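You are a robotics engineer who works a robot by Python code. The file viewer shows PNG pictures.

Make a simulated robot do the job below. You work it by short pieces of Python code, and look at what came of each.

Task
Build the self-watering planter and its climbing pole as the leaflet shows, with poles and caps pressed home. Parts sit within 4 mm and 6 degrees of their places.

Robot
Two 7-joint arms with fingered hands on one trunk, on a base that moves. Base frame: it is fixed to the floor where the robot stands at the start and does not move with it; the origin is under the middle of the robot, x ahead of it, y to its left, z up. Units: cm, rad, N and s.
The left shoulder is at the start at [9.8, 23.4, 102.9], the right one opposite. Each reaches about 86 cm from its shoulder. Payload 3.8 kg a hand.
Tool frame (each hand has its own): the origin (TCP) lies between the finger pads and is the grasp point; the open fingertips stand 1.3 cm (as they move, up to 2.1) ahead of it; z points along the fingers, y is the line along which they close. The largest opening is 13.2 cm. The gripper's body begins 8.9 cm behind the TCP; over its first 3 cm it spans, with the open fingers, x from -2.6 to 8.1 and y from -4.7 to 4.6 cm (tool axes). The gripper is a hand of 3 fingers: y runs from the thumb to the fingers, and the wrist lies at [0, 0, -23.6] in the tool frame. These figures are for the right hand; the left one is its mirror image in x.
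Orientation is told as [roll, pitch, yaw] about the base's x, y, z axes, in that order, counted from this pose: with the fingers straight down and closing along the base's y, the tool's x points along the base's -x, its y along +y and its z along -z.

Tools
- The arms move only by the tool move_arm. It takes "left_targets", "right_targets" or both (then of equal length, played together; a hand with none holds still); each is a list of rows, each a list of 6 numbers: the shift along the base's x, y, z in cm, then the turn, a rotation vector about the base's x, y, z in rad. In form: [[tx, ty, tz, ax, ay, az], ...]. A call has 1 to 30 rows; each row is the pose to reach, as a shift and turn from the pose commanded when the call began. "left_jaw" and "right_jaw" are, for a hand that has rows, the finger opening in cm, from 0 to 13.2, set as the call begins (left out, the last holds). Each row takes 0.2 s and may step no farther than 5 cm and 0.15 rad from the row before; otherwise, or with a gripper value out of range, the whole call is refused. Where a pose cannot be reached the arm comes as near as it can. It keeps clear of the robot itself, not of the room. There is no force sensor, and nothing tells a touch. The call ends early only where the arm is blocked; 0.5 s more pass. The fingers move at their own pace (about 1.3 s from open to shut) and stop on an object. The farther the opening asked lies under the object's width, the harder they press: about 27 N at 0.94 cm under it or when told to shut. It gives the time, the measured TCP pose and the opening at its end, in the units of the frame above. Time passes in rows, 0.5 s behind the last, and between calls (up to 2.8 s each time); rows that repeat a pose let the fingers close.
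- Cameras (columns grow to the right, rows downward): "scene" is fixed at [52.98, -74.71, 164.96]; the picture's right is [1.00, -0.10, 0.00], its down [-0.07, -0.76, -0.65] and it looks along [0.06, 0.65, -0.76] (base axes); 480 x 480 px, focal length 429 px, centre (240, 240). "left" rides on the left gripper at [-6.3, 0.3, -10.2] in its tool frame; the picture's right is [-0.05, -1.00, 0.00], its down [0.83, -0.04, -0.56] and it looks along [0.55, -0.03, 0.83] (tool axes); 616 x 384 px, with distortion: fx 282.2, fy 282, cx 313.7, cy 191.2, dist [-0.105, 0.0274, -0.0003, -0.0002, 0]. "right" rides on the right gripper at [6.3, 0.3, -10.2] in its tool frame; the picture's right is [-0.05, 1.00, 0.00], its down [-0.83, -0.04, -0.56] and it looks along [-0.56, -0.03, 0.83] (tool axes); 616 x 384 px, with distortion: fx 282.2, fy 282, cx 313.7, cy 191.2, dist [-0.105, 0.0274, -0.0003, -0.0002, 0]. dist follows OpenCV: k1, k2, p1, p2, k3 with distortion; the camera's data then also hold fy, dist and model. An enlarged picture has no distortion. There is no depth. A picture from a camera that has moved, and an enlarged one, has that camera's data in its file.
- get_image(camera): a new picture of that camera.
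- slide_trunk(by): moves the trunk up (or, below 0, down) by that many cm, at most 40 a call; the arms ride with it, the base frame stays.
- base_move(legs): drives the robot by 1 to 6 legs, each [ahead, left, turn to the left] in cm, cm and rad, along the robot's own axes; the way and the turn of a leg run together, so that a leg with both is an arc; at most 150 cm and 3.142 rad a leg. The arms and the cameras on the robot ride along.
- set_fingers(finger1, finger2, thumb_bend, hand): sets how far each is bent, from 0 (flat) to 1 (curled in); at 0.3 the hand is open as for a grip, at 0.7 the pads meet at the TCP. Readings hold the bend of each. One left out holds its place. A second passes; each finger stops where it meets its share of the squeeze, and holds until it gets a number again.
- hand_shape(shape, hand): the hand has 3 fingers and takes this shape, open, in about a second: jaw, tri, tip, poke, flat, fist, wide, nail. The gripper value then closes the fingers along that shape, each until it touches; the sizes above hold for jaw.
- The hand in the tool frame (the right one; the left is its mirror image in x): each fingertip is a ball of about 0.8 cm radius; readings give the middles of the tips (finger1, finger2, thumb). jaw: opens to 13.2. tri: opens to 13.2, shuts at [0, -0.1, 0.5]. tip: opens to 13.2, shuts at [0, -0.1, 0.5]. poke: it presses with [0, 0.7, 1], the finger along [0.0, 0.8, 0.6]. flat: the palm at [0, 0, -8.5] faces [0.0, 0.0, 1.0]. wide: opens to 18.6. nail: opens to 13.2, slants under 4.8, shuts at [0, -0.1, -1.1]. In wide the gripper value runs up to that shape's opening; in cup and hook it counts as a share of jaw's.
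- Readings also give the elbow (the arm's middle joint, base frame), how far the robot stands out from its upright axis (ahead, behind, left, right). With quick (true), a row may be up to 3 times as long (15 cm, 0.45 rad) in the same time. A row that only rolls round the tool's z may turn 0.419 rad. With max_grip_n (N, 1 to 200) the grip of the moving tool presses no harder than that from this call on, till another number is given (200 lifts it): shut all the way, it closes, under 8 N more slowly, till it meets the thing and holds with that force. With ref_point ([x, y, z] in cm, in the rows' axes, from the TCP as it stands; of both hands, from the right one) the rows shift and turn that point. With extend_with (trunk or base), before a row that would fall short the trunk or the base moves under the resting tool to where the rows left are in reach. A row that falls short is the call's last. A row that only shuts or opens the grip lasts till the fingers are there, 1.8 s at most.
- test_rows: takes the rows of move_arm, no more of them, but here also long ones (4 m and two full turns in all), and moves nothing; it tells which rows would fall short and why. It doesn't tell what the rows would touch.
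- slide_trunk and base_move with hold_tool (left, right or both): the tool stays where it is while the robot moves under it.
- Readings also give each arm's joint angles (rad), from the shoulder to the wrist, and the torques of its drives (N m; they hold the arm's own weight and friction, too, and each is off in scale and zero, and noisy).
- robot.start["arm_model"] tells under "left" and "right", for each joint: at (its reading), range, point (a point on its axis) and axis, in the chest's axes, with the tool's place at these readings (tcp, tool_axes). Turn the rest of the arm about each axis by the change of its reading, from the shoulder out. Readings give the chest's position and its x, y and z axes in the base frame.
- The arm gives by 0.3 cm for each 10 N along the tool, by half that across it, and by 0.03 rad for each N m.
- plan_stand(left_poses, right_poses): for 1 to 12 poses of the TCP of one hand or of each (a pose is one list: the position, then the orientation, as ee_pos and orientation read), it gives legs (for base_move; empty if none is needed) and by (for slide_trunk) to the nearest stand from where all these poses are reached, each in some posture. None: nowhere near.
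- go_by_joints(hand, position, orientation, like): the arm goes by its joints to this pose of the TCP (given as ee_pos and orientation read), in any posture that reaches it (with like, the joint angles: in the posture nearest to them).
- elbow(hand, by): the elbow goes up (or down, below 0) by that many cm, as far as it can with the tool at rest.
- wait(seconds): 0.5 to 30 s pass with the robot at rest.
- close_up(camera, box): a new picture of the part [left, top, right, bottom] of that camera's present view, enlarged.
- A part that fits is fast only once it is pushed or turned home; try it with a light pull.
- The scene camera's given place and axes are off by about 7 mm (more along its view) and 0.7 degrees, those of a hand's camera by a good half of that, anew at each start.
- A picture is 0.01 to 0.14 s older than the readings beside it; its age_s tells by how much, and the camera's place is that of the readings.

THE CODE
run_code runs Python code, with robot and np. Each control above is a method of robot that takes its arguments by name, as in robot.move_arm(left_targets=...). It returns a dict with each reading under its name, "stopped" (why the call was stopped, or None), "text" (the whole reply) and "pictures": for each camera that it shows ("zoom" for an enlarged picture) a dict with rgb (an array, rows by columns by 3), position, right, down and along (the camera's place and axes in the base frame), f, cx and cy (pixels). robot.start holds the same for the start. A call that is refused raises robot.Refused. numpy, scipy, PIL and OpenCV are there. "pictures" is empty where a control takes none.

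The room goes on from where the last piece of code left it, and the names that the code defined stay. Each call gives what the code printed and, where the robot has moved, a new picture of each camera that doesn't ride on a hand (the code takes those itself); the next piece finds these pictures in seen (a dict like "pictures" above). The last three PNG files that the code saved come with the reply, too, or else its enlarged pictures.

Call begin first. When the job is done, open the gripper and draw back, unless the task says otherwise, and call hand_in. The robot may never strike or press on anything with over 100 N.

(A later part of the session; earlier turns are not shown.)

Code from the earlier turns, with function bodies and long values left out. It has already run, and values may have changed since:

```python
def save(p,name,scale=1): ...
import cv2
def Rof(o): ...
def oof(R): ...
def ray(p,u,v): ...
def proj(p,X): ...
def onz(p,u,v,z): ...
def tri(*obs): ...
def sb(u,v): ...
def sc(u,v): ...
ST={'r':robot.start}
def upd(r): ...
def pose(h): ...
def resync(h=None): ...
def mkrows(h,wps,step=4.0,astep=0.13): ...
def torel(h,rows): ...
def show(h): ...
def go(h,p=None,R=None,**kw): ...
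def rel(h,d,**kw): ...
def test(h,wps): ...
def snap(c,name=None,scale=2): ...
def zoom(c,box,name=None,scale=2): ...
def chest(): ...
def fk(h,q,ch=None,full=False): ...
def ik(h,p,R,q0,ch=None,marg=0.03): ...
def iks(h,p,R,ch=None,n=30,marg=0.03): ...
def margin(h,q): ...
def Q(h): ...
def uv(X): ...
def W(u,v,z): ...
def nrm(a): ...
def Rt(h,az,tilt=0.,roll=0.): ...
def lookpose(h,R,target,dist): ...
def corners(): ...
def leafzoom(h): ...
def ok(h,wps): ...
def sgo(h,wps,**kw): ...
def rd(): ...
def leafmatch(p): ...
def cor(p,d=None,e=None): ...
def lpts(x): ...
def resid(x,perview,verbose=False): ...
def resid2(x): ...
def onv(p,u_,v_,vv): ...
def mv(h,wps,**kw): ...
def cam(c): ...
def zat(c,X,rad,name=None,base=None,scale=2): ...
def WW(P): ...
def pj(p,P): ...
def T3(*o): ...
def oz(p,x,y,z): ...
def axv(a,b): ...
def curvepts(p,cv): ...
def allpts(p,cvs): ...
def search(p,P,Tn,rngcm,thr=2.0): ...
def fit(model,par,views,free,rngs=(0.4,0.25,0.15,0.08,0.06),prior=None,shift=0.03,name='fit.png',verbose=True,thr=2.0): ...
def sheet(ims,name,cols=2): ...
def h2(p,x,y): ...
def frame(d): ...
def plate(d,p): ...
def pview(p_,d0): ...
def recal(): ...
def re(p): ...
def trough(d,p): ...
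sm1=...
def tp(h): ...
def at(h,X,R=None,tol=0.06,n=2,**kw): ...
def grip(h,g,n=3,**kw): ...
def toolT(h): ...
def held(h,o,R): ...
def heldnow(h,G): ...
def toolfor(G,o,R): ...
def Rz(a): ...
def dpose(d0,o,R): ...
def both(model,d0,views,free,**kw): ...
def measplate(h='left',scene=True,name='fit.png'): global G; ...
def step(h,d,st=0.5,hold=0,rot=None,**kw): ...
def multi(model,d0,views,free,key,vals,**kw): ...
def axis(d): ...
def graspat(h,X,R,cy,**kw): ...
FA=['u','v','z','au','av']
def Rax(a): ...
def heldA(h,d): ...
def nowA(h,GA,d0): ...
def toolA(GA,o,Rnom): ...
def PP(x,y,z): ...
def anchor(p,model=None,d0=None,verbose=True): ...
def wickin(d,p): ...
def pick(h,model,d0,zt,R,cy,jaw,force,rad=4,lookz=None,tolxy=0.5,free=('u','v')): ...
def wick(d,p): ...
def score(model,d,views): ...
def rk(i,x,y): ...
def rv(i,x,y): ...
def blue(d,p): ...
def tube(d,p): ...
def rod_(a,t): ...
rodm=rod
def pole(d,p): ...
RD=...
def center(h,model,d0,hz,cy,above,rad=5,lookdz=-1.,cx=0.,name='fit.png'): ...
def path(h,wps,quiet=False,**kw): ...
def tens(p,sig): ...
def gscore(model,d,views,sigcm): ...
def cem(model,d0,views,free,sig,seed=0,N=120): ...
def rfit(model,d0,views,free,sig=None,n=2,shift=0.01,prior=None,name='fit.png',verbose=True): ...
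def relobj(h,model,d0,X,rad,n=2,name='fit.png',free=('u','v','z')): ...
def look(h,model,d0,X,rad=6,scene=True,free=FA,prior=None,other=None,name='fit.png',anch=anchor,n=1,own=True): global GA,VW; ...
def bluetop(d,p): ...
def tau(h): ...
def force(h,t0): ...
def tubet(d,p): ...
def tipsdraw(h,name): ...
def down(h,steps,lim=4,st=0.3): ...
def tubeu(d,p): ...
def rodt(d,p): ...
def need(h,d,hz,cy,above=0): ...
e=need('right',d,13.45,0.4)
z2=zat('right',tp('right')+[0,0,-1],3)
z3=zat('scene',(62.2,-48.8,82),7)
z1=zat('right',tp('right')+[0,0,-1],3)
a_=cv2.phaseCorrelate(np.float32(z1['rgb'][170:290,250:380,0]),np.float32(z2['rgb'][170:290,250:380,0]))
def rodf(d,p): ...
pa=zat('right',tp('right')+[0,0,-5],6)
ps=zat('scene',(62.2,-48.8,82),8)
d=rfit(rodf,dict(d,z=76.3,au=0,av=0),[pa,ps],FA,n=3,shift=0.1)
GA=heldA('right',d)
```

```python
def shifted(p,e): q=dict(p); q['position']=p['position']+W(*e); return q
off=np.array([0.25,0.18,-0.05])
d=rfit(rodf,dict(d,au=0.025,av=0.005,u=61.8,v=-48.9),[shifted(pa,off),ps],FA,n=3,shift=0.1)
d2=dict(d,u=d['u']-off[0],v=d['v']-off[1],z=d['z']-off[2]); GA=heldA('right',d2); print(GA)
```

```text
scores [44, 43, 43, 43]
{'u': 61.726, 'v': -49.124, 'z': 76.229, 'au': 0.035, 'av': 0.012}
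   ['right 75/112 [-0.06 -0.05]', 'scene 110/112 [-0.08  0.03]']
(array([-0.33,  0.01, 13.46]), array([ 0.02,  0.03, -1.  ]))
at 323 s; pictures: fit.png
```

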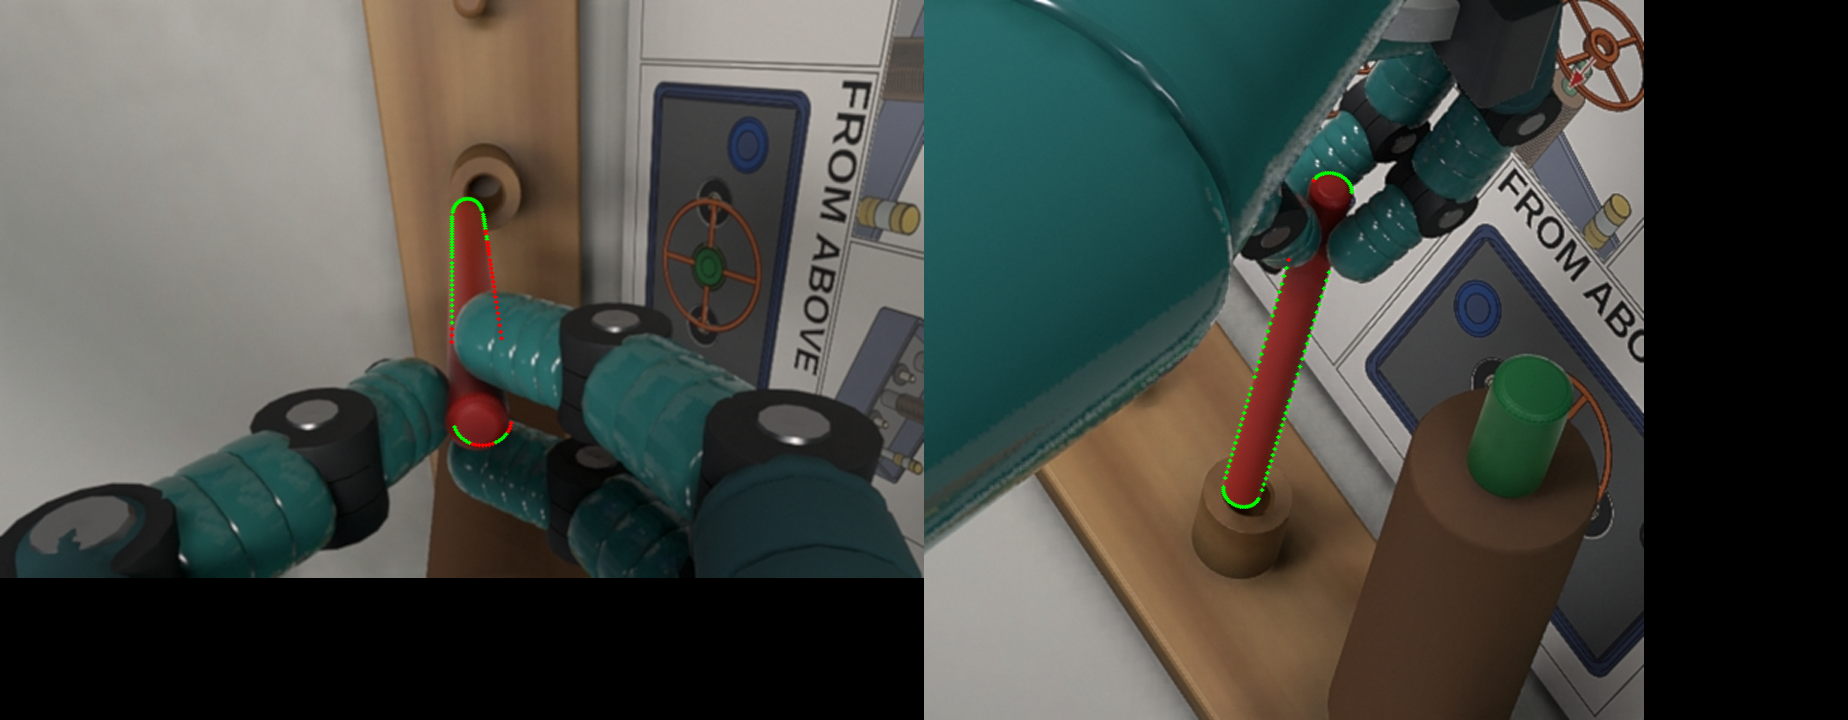

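```python
step('right',(0,0,11.5),st=1.5)
TM=np.array([49.27,-25.03,85.07])
X,R=toolA(GA,TM+[0,0,2.5],Rt('right',np.pi/2)); at('right',X,R,n=0,step=1.5)
X,R=toolA(GA,TM+[0,0,1.0],Rt('right',np.pi/2)); at('right',X,R,n=0,step=1.0)
def mouth(d,p):
    o,a=axis(d); return [('c',o,a,0.87,(-2.2,2.2)),('s',o-a*0.1,o-a*5,0.87),('c',o-a*0.15,a,0.64,(-1.5,1.5))]
d=look('right',rodf,RD,TM+[0,0,3],rad=8,scene=True,n=1,name='a.png'); e=axis(d)[0]-TM; print(e)
z=zat('right',TM,2.5,'b.png')
```

```text
right tcp [ 61.5  -49.11 101.37] lag [ 0.05 -0.46  0.2 ] rot [ 3.  2. -3.] gap 0.0 tau [12.44, 2.39, 6.45, -1.34, 0.01, 0.08, 0.05]
right at [ 48.71 -25.   100.75] rot err [-6. -2. -2.] gap 0.0 elbow [ 40.11 -54.31 123.42] q [ 2.17  1.11 -1.33  2.03 -1.24  1.56 -1.74]
right at [ 49.01 -24.86  99.58] rot err [ 2. -6.  5.] gap 0.0 elbow [ 40.43 -53.91 122.44] q [ 2.14  1.11 -1.34  2.04 -1.26  1.54 -1.74]
anchor right [-0.14  0.    0.03] inl 144 / 192
anchor scene [-0.01 -0.01 -0.01] inl 116 / 204
scores [96, 46]
{'u': 49.369, 'v': -24.768, 'z': 86.174, 'au': 0.003, 'av': -0.008}
   ['right 80/112 [0. 0.]', 'scene 14/112 [-0.  0.]']
[0.1  0.26 1.1 ]
at 332 s; pictures: scene, a.png, b.png
```

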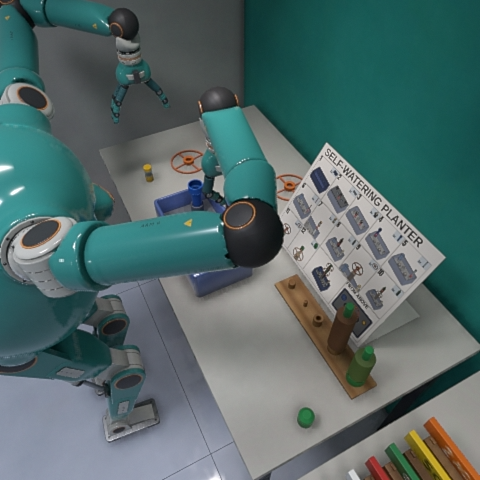

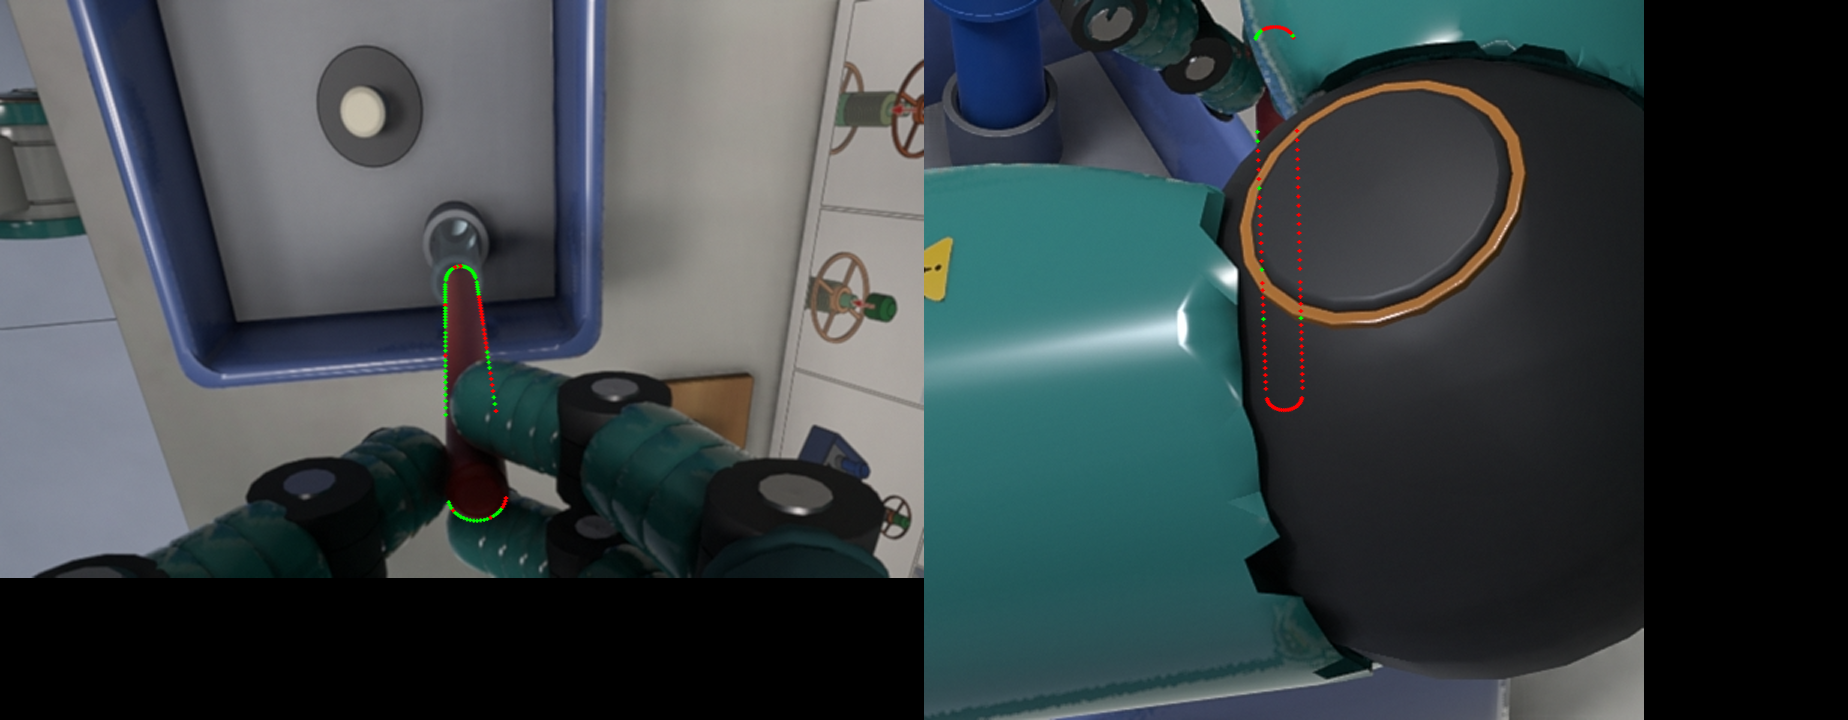

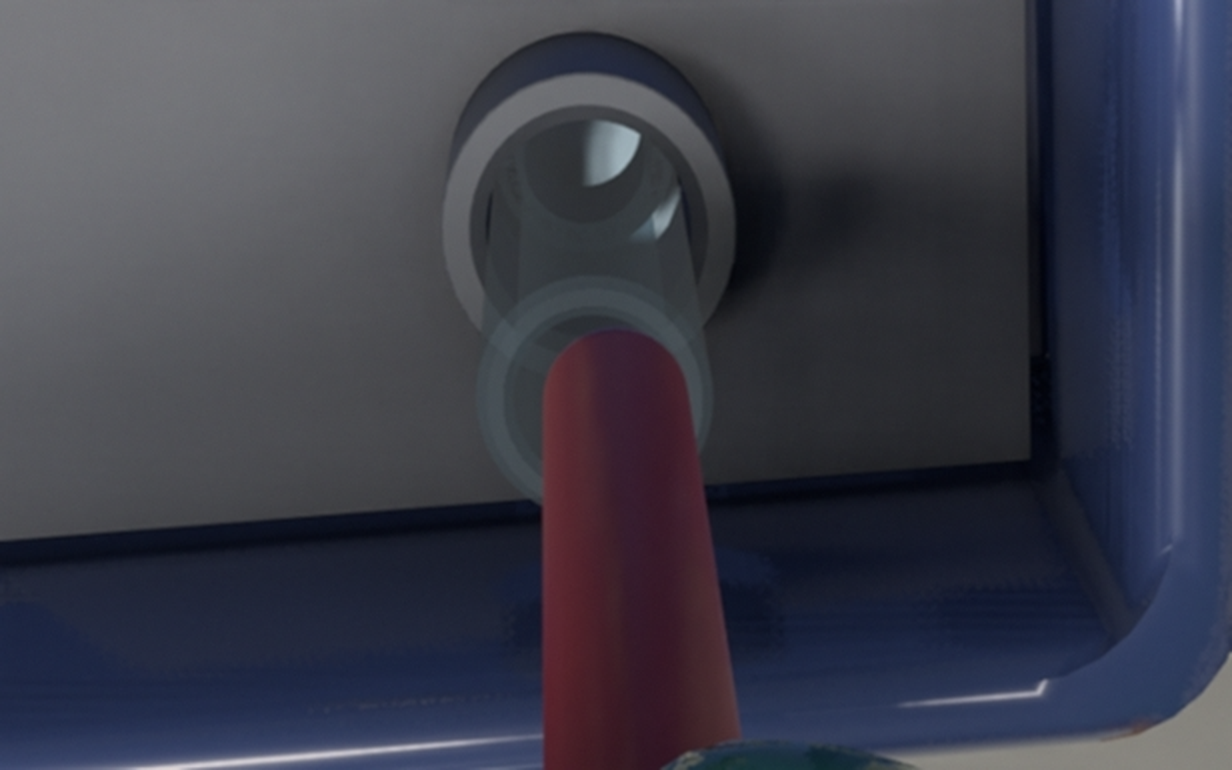

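```python
def rodtip(d,p):
    o,a=axis(d); return [('c',o+a*0.08,a,d['r0']-0.02,'front'),('s',o+a*0.2,o+a*4,d['r0'])]
def local(zrel,e0,name='fit.png'):
    z=zat('right',TM,2.5); off=uv(VW[0]['position']-cor(VW[0]['raw'])['position']); z=shifted(z,off)
    m=rfit(mouth,dict(u=TM[0],v=TM[1],z=TM[2]),[z],['u','v'],n=1,shift=0,name=None,sig=dict(u=.1,v=.1),verbose=False)
    t=rfit(rodtip,dict(RD,u=TM[0]+e0[0],v=TM[1]+e0[1],z=TM[2]+zrel,au=0,av=0),[z],['u','v'],n=1,shift=0,name=None,sig=dict(u=.1,v=.1),verbose=False)
    fit(lambda d,p:mouth(m,p)+rodtip(d,p),t,[z],['u'],rngs=(0.04,),shift=0,name=name)
    e=axis(t)[0]-axis(m)[0]; print('local',e); return e
e1=local(e[2],e,name=None)
step('right',(-e1[0],-e1[1],-0.75),st=0.3)
d=look('right',rodf,RD,TM+[0,0,3],rad=8,scene=False,n=1,name=None,prior=dict(z=0.01)); e=axis(d)[0]-TM; print(e)
e1=local(0.35,e)
```

```text
{'u': 49.377}
   ['right 118/136 [0. 0.]']
local [0.14 0.28 1.1 ]
right tcp [ 48.71 -25.06  98.75] lag [ 0.03  0.13 -0.03] rot [ 2. -6.  5.] gap 0.0 tau [13.32, 2.55, 6.08, -2.13, -0.01, 0.07, 0.02]
anchor right [-0.12 -0.02  0.01] inl 123 / 185
scores [79, 70]
{'u': 49.218, 'v': -24.833, 'z': 85.362, 'au': 0.003, 'av': -0.021}
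   ['right 83/112 [-0.  0.]']
[-0.05  0.2   0.29]
{'u': 49.224}
   ['right 119/136 [0. 0.]']
local [0.   0.21 0.35]
at 334 s; pictures: scene, fit.png
```

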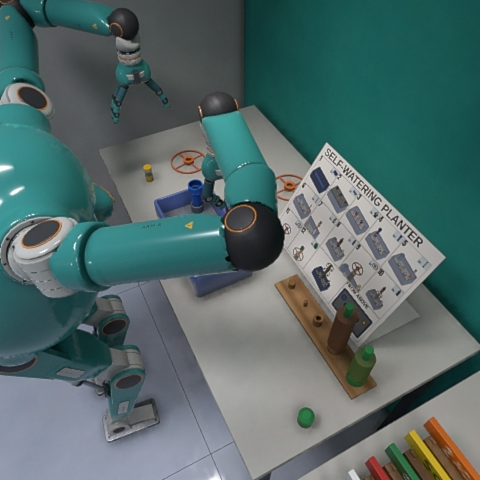

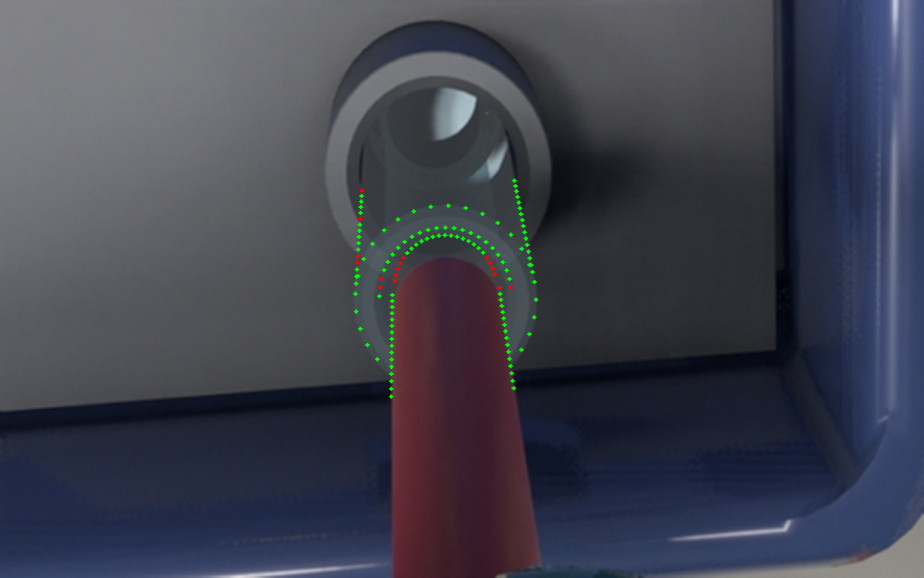

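```python
down('right',[0.4,0.3,0.5],lim=3,st=0.2)
z=zat('right',TM+[0,0,4],7); z2=zat('right',TM,2.5); sheet([z,z2],'a.png'); print(ST['r']['right_fingertips'])
```

```text
down 0.40 tcp [ 48.88 -25.12  98.5 ] F [0.  0.1 0.2] gap 0.0
down 0.70 tcp [ 48.79 -25.14  98.22] F [-0.3 -0.1  0.9] gap 0.0
down 1.20 tcp [ 48.75 -25.07  97.59] F [ 0.1 -0.3  0. ] gap 0.0
[[1.28, 0.8, 0.55], [-1.28, 0.63, 0.5], [-0.01, -0.81, 0.39]]
at 338 s; pictures: scene, a.png
```

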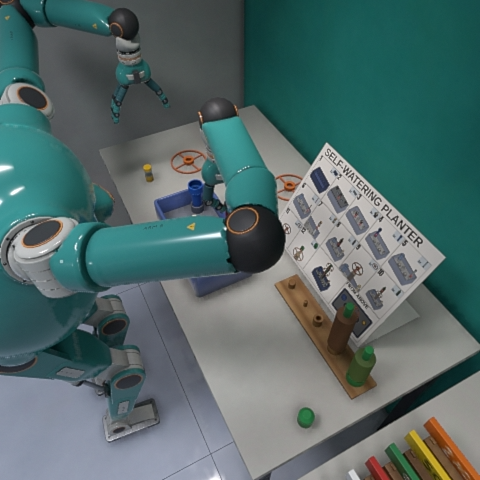

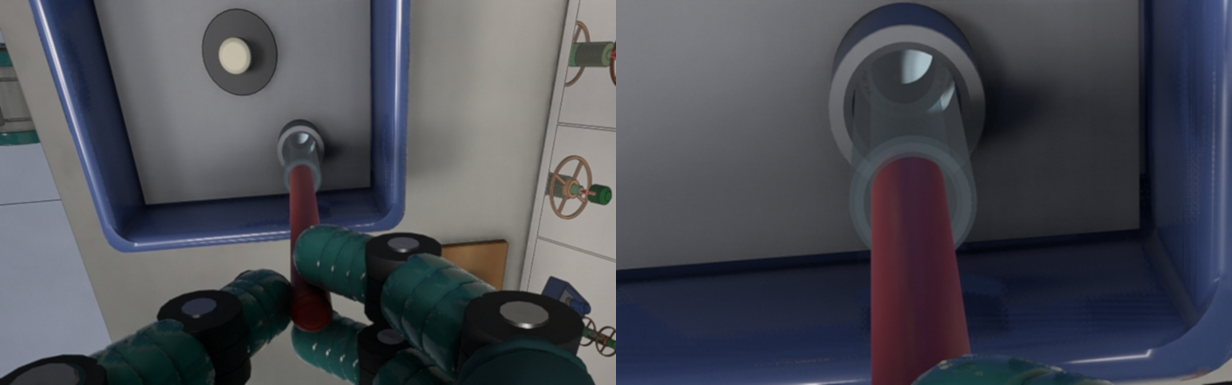

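```python
down('right',[1.5,2,2,2],lim=3,st=0.4)
z=zat('right',TM+[0,0,2],5); z2=zat('scene',TM+[0,0,2],5); sheet([z,z2],'a.png'); print(ST['r']['right_fingertips'])
```

```text
down 1.50 tcp [ 48.8  -25.04  96.14] F [-0.2  0.1  0.6] gap 0.0
down 3.50 tcp [ 48.73 -25.06  94.28] F [ 0.2  0.3 -0.3] gap 0.0
down 5.50 tcp [ 48.84 -25.09  92.12] F [ 0.2  0.6 -0.1] gap 0.0
down 7.50 tcp [ 48.82 -25.16  90.29] F [ 0.3  0.4 -0.7] gap 0.0
[[1.28, 0.8, 0.55], [-1.28, 0.63, 0.5], [-0.01, -0.81, 0.39]]
at 346 s; pictures: scene, a.png
```

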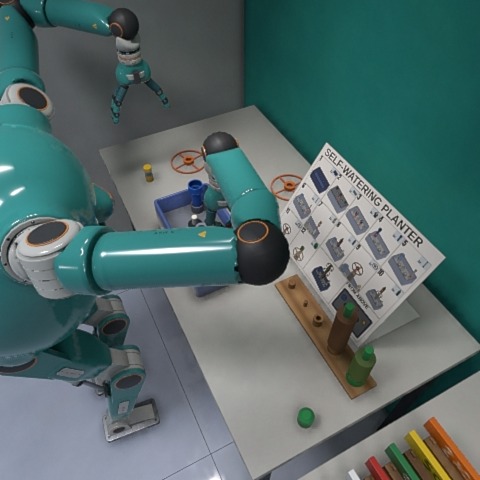

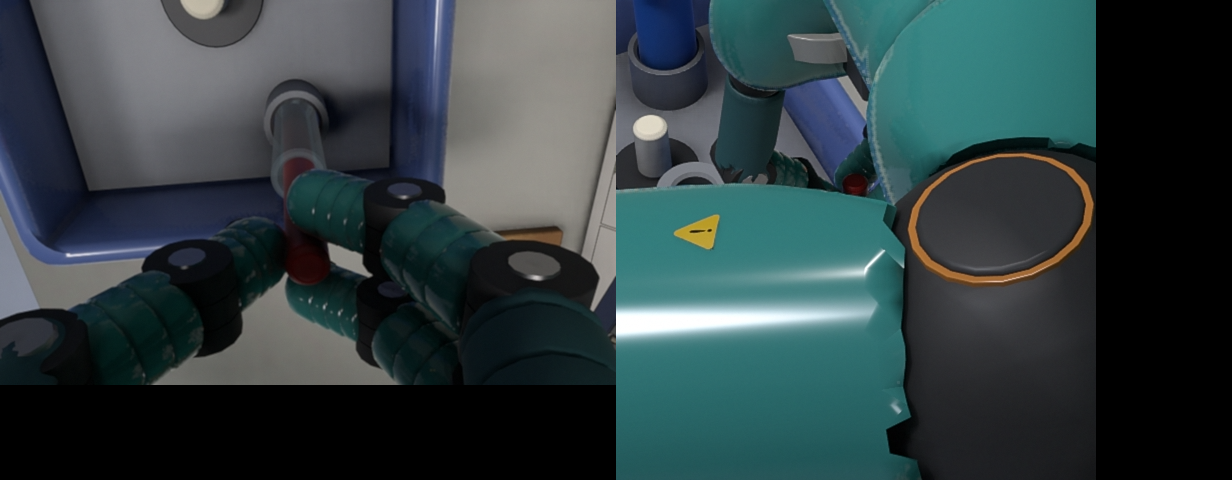

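```python
down('right',[1.5,1.2,0.5,0.3],lim=2.5,st=0.3)
grip('right',2.5,n=6)
z0=zat('right',TM+[0,0,1],4)
step('right',(0,0,4),st=1)
z=anchor(zat('right',TM+[0,0,-2],7)); 
def rodtop(d,p):
    o,a=axis(d); return [('s',o+a*12.2,o+a*13.6,d['r0']),('c',o+a*(d['h2']-0.1),a,d['r0']-0.02,'full')]
d=rfit(rodtop,dict(RD,u=TM[0],v=TM[1],z=73.05,au=0,av=0),[z],['u','v'],n=1,shift=0,name=None)
sheet([z0,z],'a.png')
```

```text
down 1.50 tcp [ 48.65 -25.15  88.68] F [-0.3  0.1  0.5] gap 0.0
down 2.70 tcp [ 48.74 -25.2   87.4 ] F [-0.2  0.1  0.2] gap 0.0
down 3.20 tcp [ 48.7  -25.08  86.92] F [-0.3  0.   1.5] gap 0.0
down 3.50 tcp [ 48.72 -24.95  86.73] F [0.1 0.1 0.3] gap 0.0
gap 2.51 tips [[1.21, 2.07, 0.49], [-1.12, 2.05, 0.49], [-0.04, -2.13, 0.39]] tcp [ 48.72 -24.96  86.71] 
right tcp [ 48.71 -24.94  90.58] lag [0.03 0.25 0.  ] rot [ 2. -6.  5.] gap 2.51 tau [12.69, 2.97, 6.44, -0.84, 0.01, 0.03, 0.06]
anchor right [-0.15 -0.01 -0.02] inl 141 / 182
scores [63, 21]
{'u': 49.575, 'v': -25.046}
   ['right 69/80 [-0. -0.]']
at 356 s; pictures: scene, a.png
```

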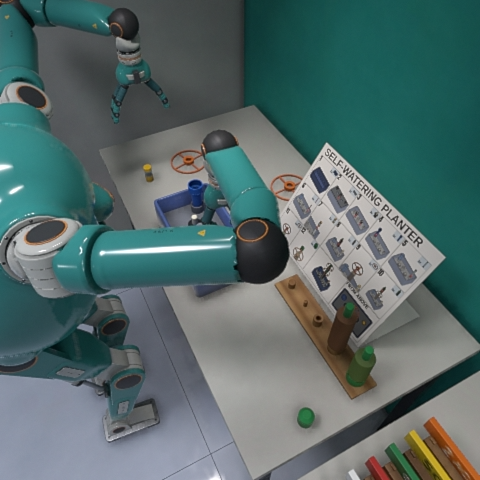

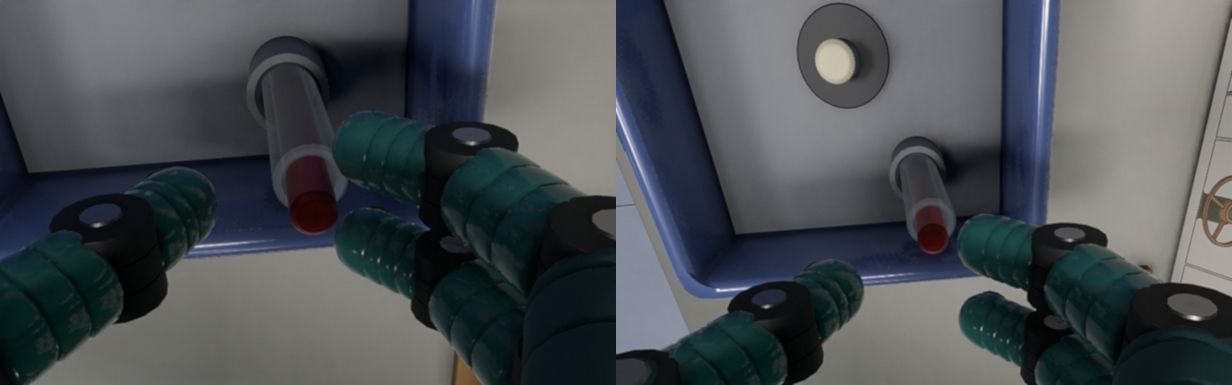

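```python
step('right',(0,0,7),st=2,jaw=8,max_grip_n=200)
mv('right',[(W(42,-45,100),Rt('right',0.3)),(W(32,-62,100),Rt('right',-1.0))])
at('left',(40.7,20.2,83),Rt('left',np.pi/2),n=0,jaw=5)
def ycap(d,p):
    o,a=axis(d); r=d['r0']
    return [('c',o+a*0.06,a,r-0.02,'front'),('s',o+a*0.1,o+a*d['h1'],r),('c',o+a*d['h1'],a,r,'front'),('c',o+a*d['h3'],a,r,'front'),('s',o+a*d['h3'],o+a*(d['h2']-0.15),r),('c',o+a*(d['h2']-0.08),a,r-0.03,'back')]
pa=zat('left',(40.7,20.2,75),4); ps=zat('scene',(40.7,20.2,75),5)
YC=dict(u=40.65,v=20.2,z=72,r0=1.25,h1=2.1,h3=4.0,h2=5.25)
YC=fit(ycap,YC,[pa,ps,re(sm1[1])],[k for k in YC if k!='z'],rngs=(0.25,0.2,0.15,0.1,0.08,0.06),shift=0.08)
zs=zat('scene',TM+[0,0,-3],5,'a.png')
```

```text
right tcp [ 48.94 -25.1   97.56] lag [ 0.26  0.09 -0.02] rot [ 2. -6.  5.] gap 7.9 tau [12.69, 2.46, 6.25, -1.64, 0.02, -0.03, 0.07]
right pos [ 51.05 -47.31 100.  ] ori [-0.007, 0.003, 2.488] err [-0.27 -0.04  0.  ] [0.004, -0.007, -0.004] gap 7.9 q [ 2.01  2.46 -1.44  2.26 -1.2   1.66 -0.31] t 363.5
left at [40.66 20.31 83.11] rot err [ 3. -2.  0.] gap 4.91 elbow [ 20.93  40.25 117.21] q [ 1.03  1.83 -0.88  2.37 -1.59  1.21  0.91]
{'u': 40.588, 'v': 20.164, 'r0': 1.237, 'h1': 2.344, 'h3': 4.326, 'h2': 5.67}
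   ['left 150/160 [-0.   -0.08]', 'scene 132/160 [0.03 0.14]', 'left 156/160 [0.02 0.01]']
at 366 s; pictures: scene, fit.png, a.png
```

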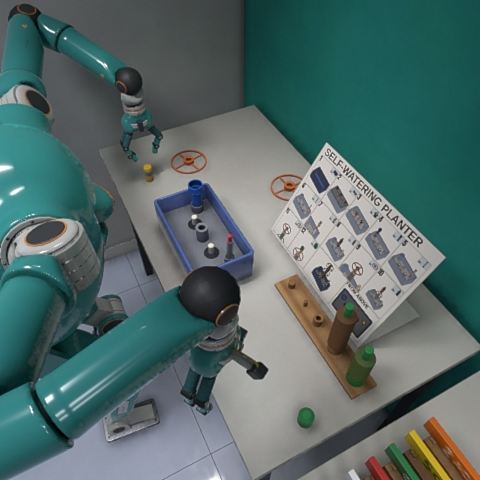

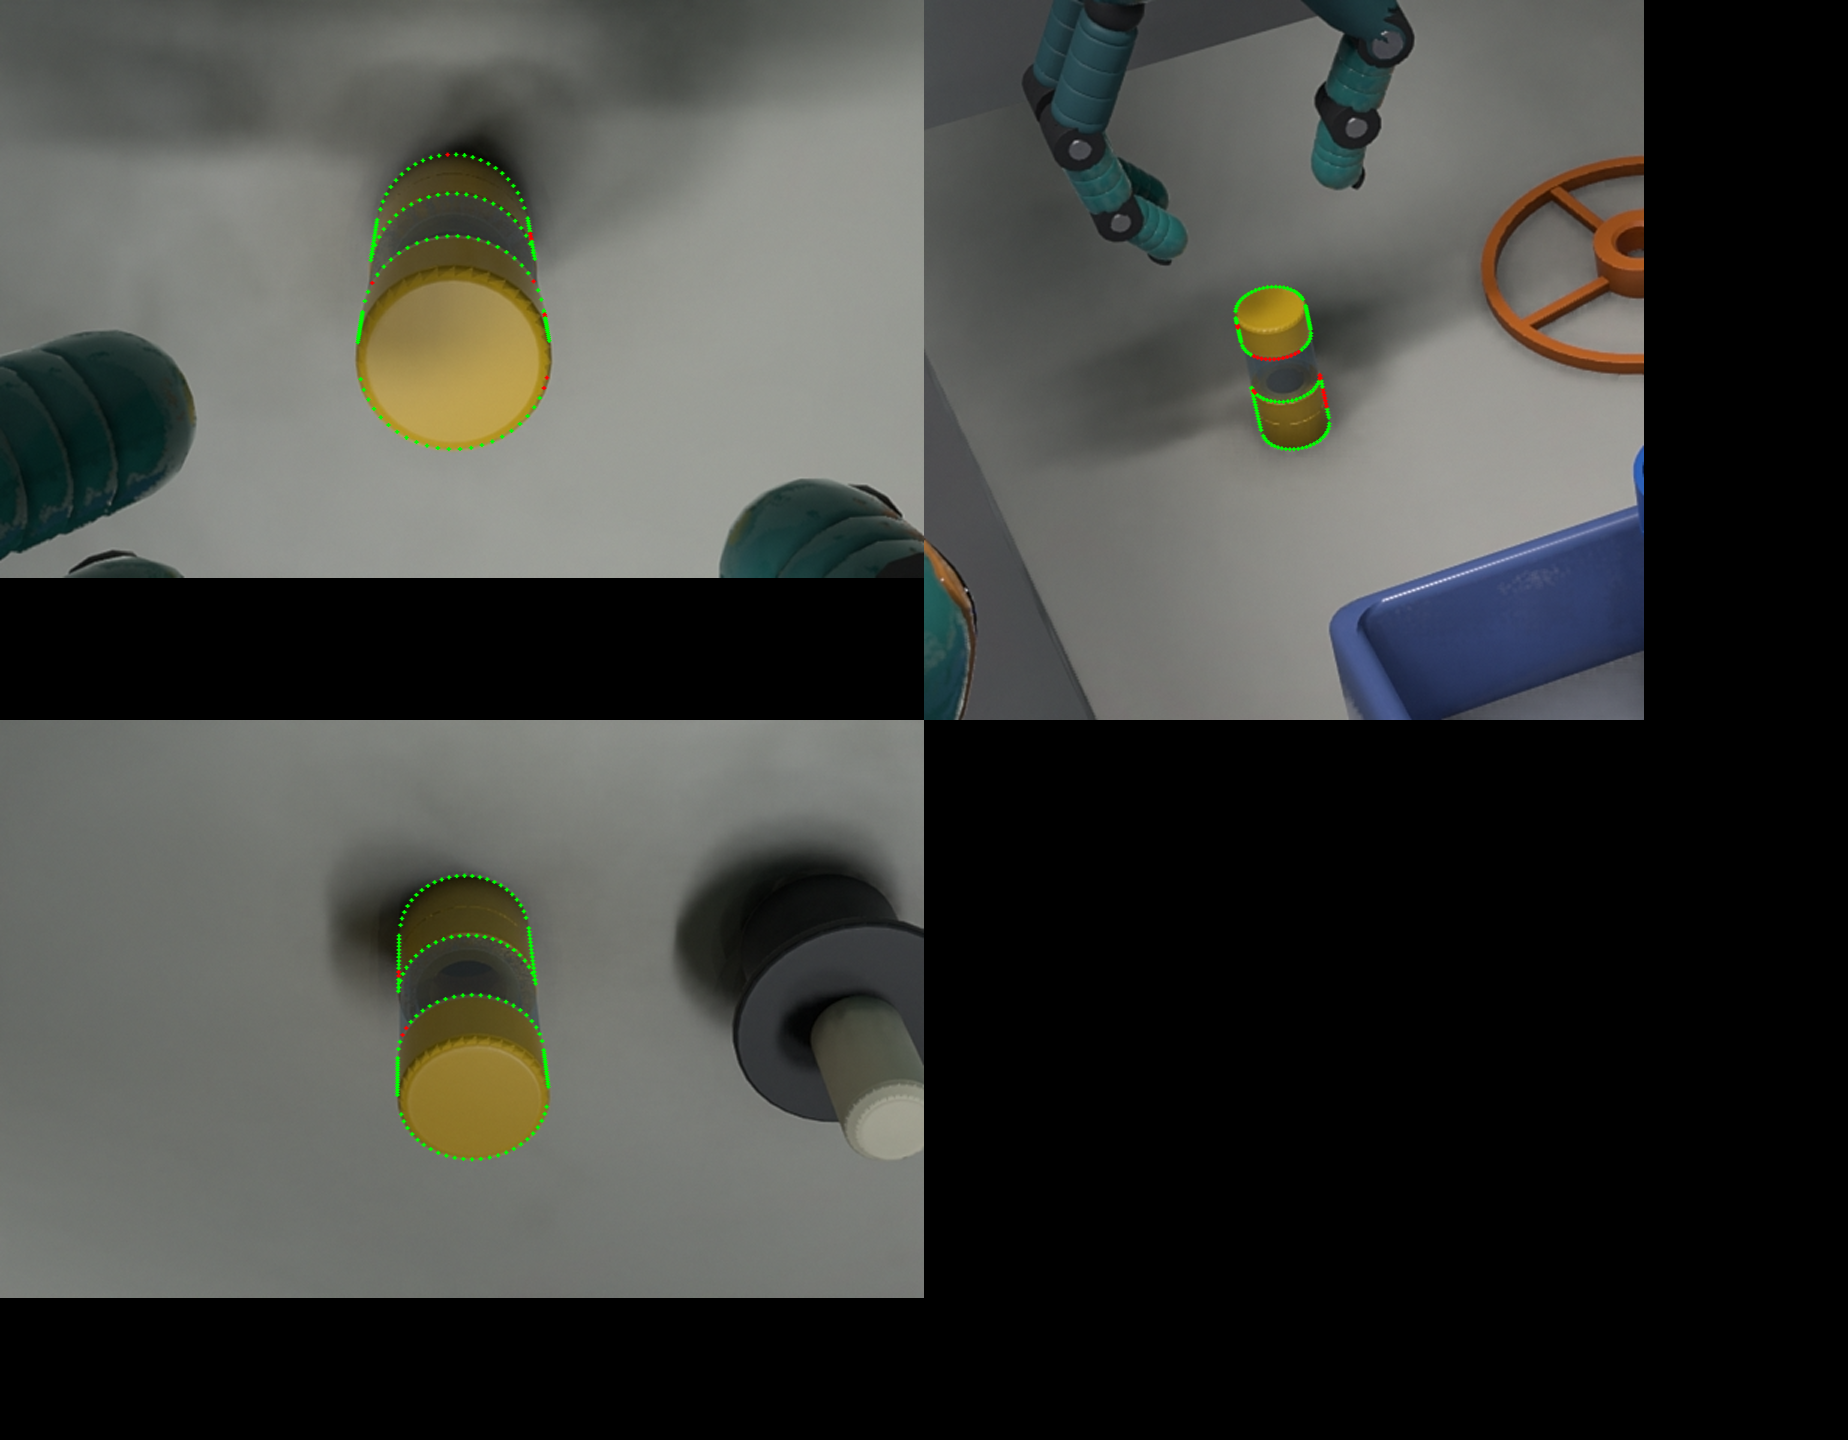

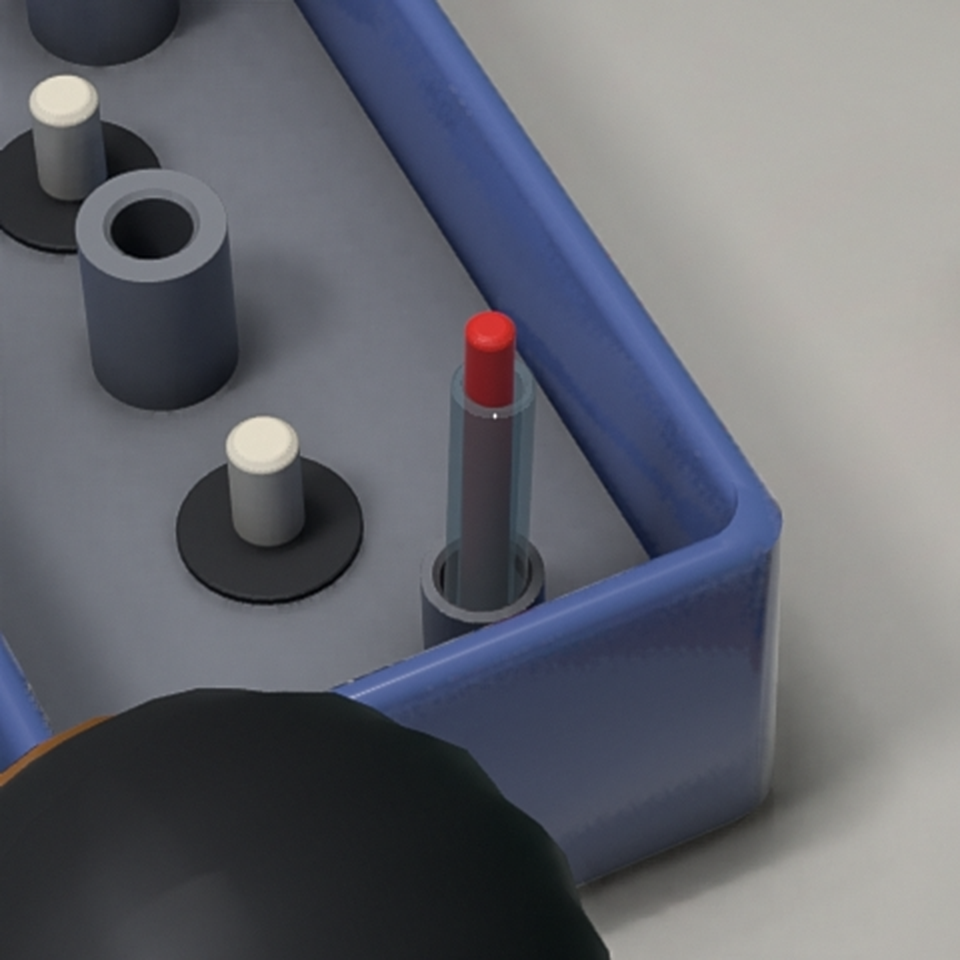

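```python
YC.update(h1=2.3,h3=4.25,h2=5.6)
d,e=center('left',ycap,YC,4.9,0.2,0,rad=4,name=None)
step('left',(e[0],e[1],-2),st=1,jaw=4.2); step('left',(0,0,e[2]+2),st=1)
d,e=center('left',ycap,d,4.9,0.2,0,rad=4)
```

```text
scores [134, 134, 134]
{'u': 40.579, 'v': 20.259, 'z': 72.107}
   ['left 147/160 [-0. -0.]']
need [ 0.12 -0.05 -6.1 ]
left tcp [40.78 20.38 81.18] lag [-0.04  0.23  0.18] rot [ 3. -2.  0.] gap 4.18 tau [7.02, 8.35, 4.88, -0.18, 0.06, 0.06, 0.05]
left tcp [40.98 20.36 77.14] lag [0.16 0.21 0.24] rot [ 3. -2.  0.] gap 4.18 tau [7.33, 9.15, 4.9, 0.05, 0.07, 0.1, 0.05]
scores [135, 135, 135]
{'u': 40.741, 'v': 20.094, 'z': 72.022}
   ['left 142/160 [ 0. -0.]']
need [-0.04 -0.27 -0.22]
at 369 s; pictures: scene, fit.png
```

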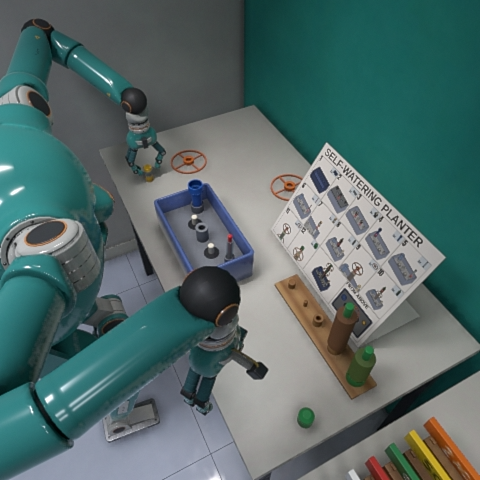

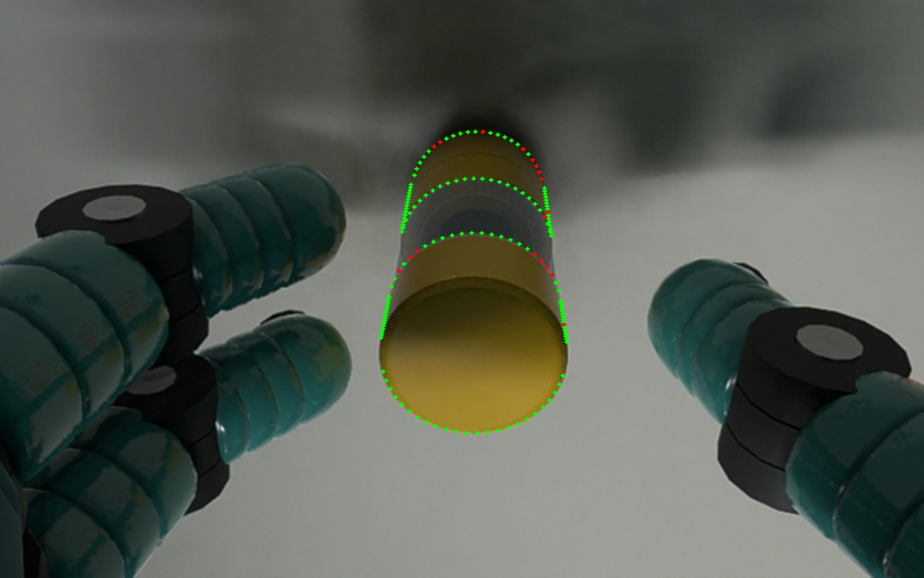

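```python
step('left',(-0.08,-0.22,-0.15))
grip('left',0,n=6,max_grip_n=4); grip('left',0,n=3,max_grip_n=20)
step('left',(0,0,3),st=1)
pa=zat('left',tp('left')+[0,0,-2],4); ps=zat('scene',(40.7,20.2,78),5)
d=rfit(ycap,dict(d,z=d['z']+3,au=0,av=0),[pa],FA,n=2,shift=0,name=None)
d=fit(ycap,d,[pa,ps],FA,rngs=(0.25,0.2,0.15,0.1,0.06),shift=0.1); GA=heldA('left',d); print(GA)
```

```text
left tcp [40.73 20.05 76.93] lag [-0.01  0.12  0.18] rot [ 3. -2.  0.] gap 4.18 tau [7.15, 8.38, 5.17, 0.32, 0.07, 0.11, 0.07]
gap 1.61 tips [[-1.24, 1.75, 0.6], [1.2, 1.75, 0.59], [-0.06, -1.69, 0.37]] tcp [40.71 20.05 76.97] 
gap 1.54 tips [[-1.19, 1.61, 0.42], [1.22, 1.53, 0.47], [0.0, -1.6, 0.38]] tcp [40.72 20.05 76.97] 
left tcp [40.81 20.14 79.91] lag [0.07 0.21 0.16] rot [ 3. -2.  0.] gap 1.54 tau [6.73, 7.88, 5.0, -0.29, 0.07, 0.08, 0.04]
scores [124, 124, 106]
{'u': 40.749, 'v': 20.014, 'z': 74.987, 'au': -0.036, 'av': 0.001}
   ['left 137/160 [-0. -0.]']
{'u': 40.784, 'v': 19.831, 'z': 75.173, 'au': -0.043, 'av': 0.026}
   ['left 122/160 [-0.02 -0.19]', 'scene 105/160 [-0.04  0.15]']
(array([0.32, 0.03, 4.74]), array([-0.03,  0.04, -1.  ]))
at 375 s; pictures: scene, fit.png
```

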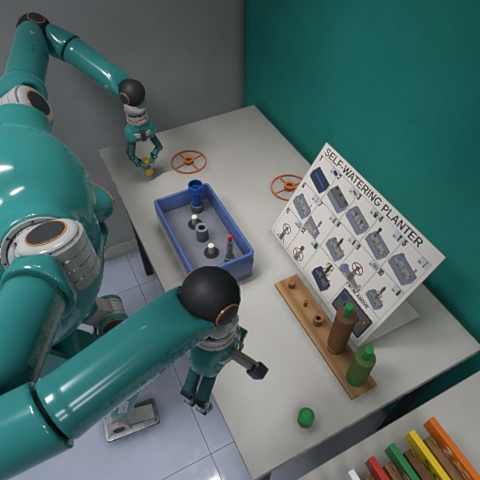

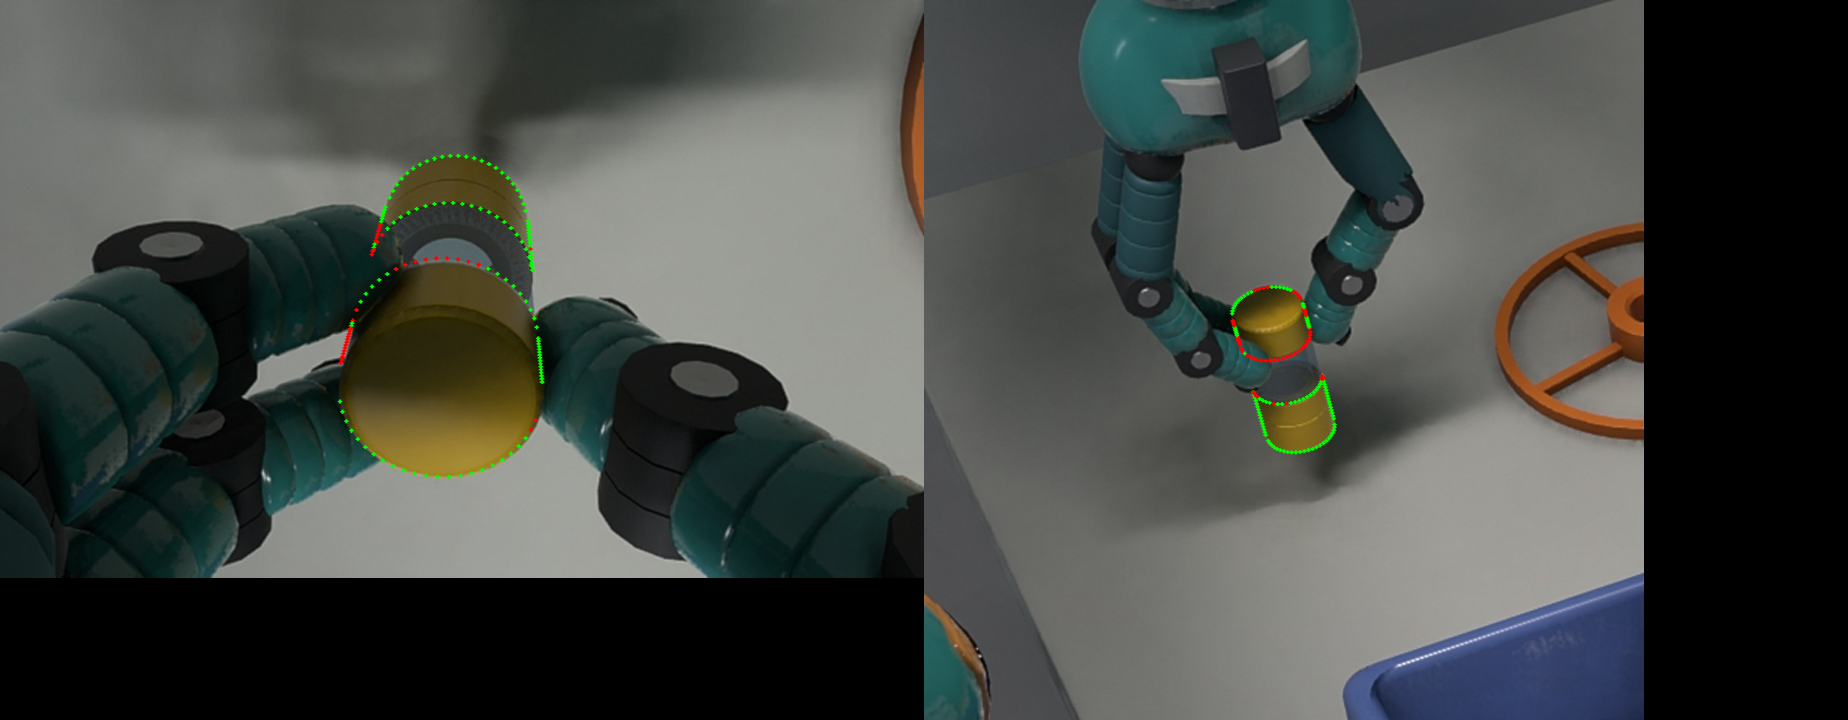

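```python
GA=heldA('left',dict(d,u=40.749,v=20.014,z=74.987,au=-0.038,av=0.005))
step('left',(0,0,15),st=3)
X,R=toolA(GA,[49.45,-25.03,90],Rt('left',np.pi/2)); at('left',X,R,n=0,step=3)
X,R=toolA(GA,[49.45,-25.03,88.2],Rt('left',np.pi/2)); at('left',X,R,n=0,step=1)
d=look('left',ycap,YC,TM+[0,0,0],rad=8,n=1,name=None)
def tuberod(d,p):
    o,a=axis(d); o2=np.array([d['ru'],d['rv'],d['rz']])
    return [('c',o,a,0.87,(-2.0,2.0)),('s',o-a*0.1,o-a*5,0.87),('s',o2-a*0.2,o2-a*1.6,0.5),('c',o2-a*0.1,a,0.48,'full')]
TRD=dict(u=49.45,v=-25.03,z=85.07,au=0.02,av=0,ru=49.55,rv=-25.04,rz=86.85)
TRD=rfit(tuberod,TRD,VW,list(TRD),n=1,sig=dict(u=.08,v=.08,z=.05,au=.01,av=.01,ru=.08,rv=.08,rz=.05),name=None)
fit(lambda q,p:ycap(q,p)+tuberod(TRD,p),d,VW,['u'],rngs=(0.04,),shift=0)
```

```text
left tcp [40.83 20.03 94.82] lag [0.09 0.1  0.07] rot [ 3. -2.  0.] gap 1.56 tau [5.67, 6.3, 5.04, -2.77, 0.08, 0.12, 0.02]
left at [ 49.78 -24.9   94.7 ] rot err [-6. -3.  1.] gap 1.56 elbow [ 46.43   4.27 114.24] q [ 2.01  0.38 -1.16  1.47 -1.5   1.72  1.54]
left at [ 49.57 -25.15  93.29] rot err [8. 4. 2.] gap 1.56 elbow [ 46.62   3.92 113.31] q [ 2.    0.36 -1.18  1.47 -1.51  1.71  1.54]
anchor left [-0.1   0.07  0.01] inl 121 / 196
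anchor scene [-0.03  0.02 -0.01] inl 216 / 414
scores [196, 189]
{'u': 49.357, 'v': -25.056, 'z': 88.379, 'au': 0.008, 'av': -0.024}
   ['left 109/160 [ 0. -0.]', 'scene 95/160 [0.   0.01]']
scores [153, 133]
{'u': 49.632, 'v': -25.133, 'z': 85.05, 'au': 0.044, 'av': -0.012, 'ru': 49.686, 'rv': -24.974, 'rz': 86.702}
   ['left 49/136 [-0. -0.]', 'scene 107/136 [0. 0.]']
{'u': 49.357}
   ['left 154/296 [ 0. -0.]', 'scene 200/296 [0. 0.]']
at 383 s; pictures: scene, fit.png
```

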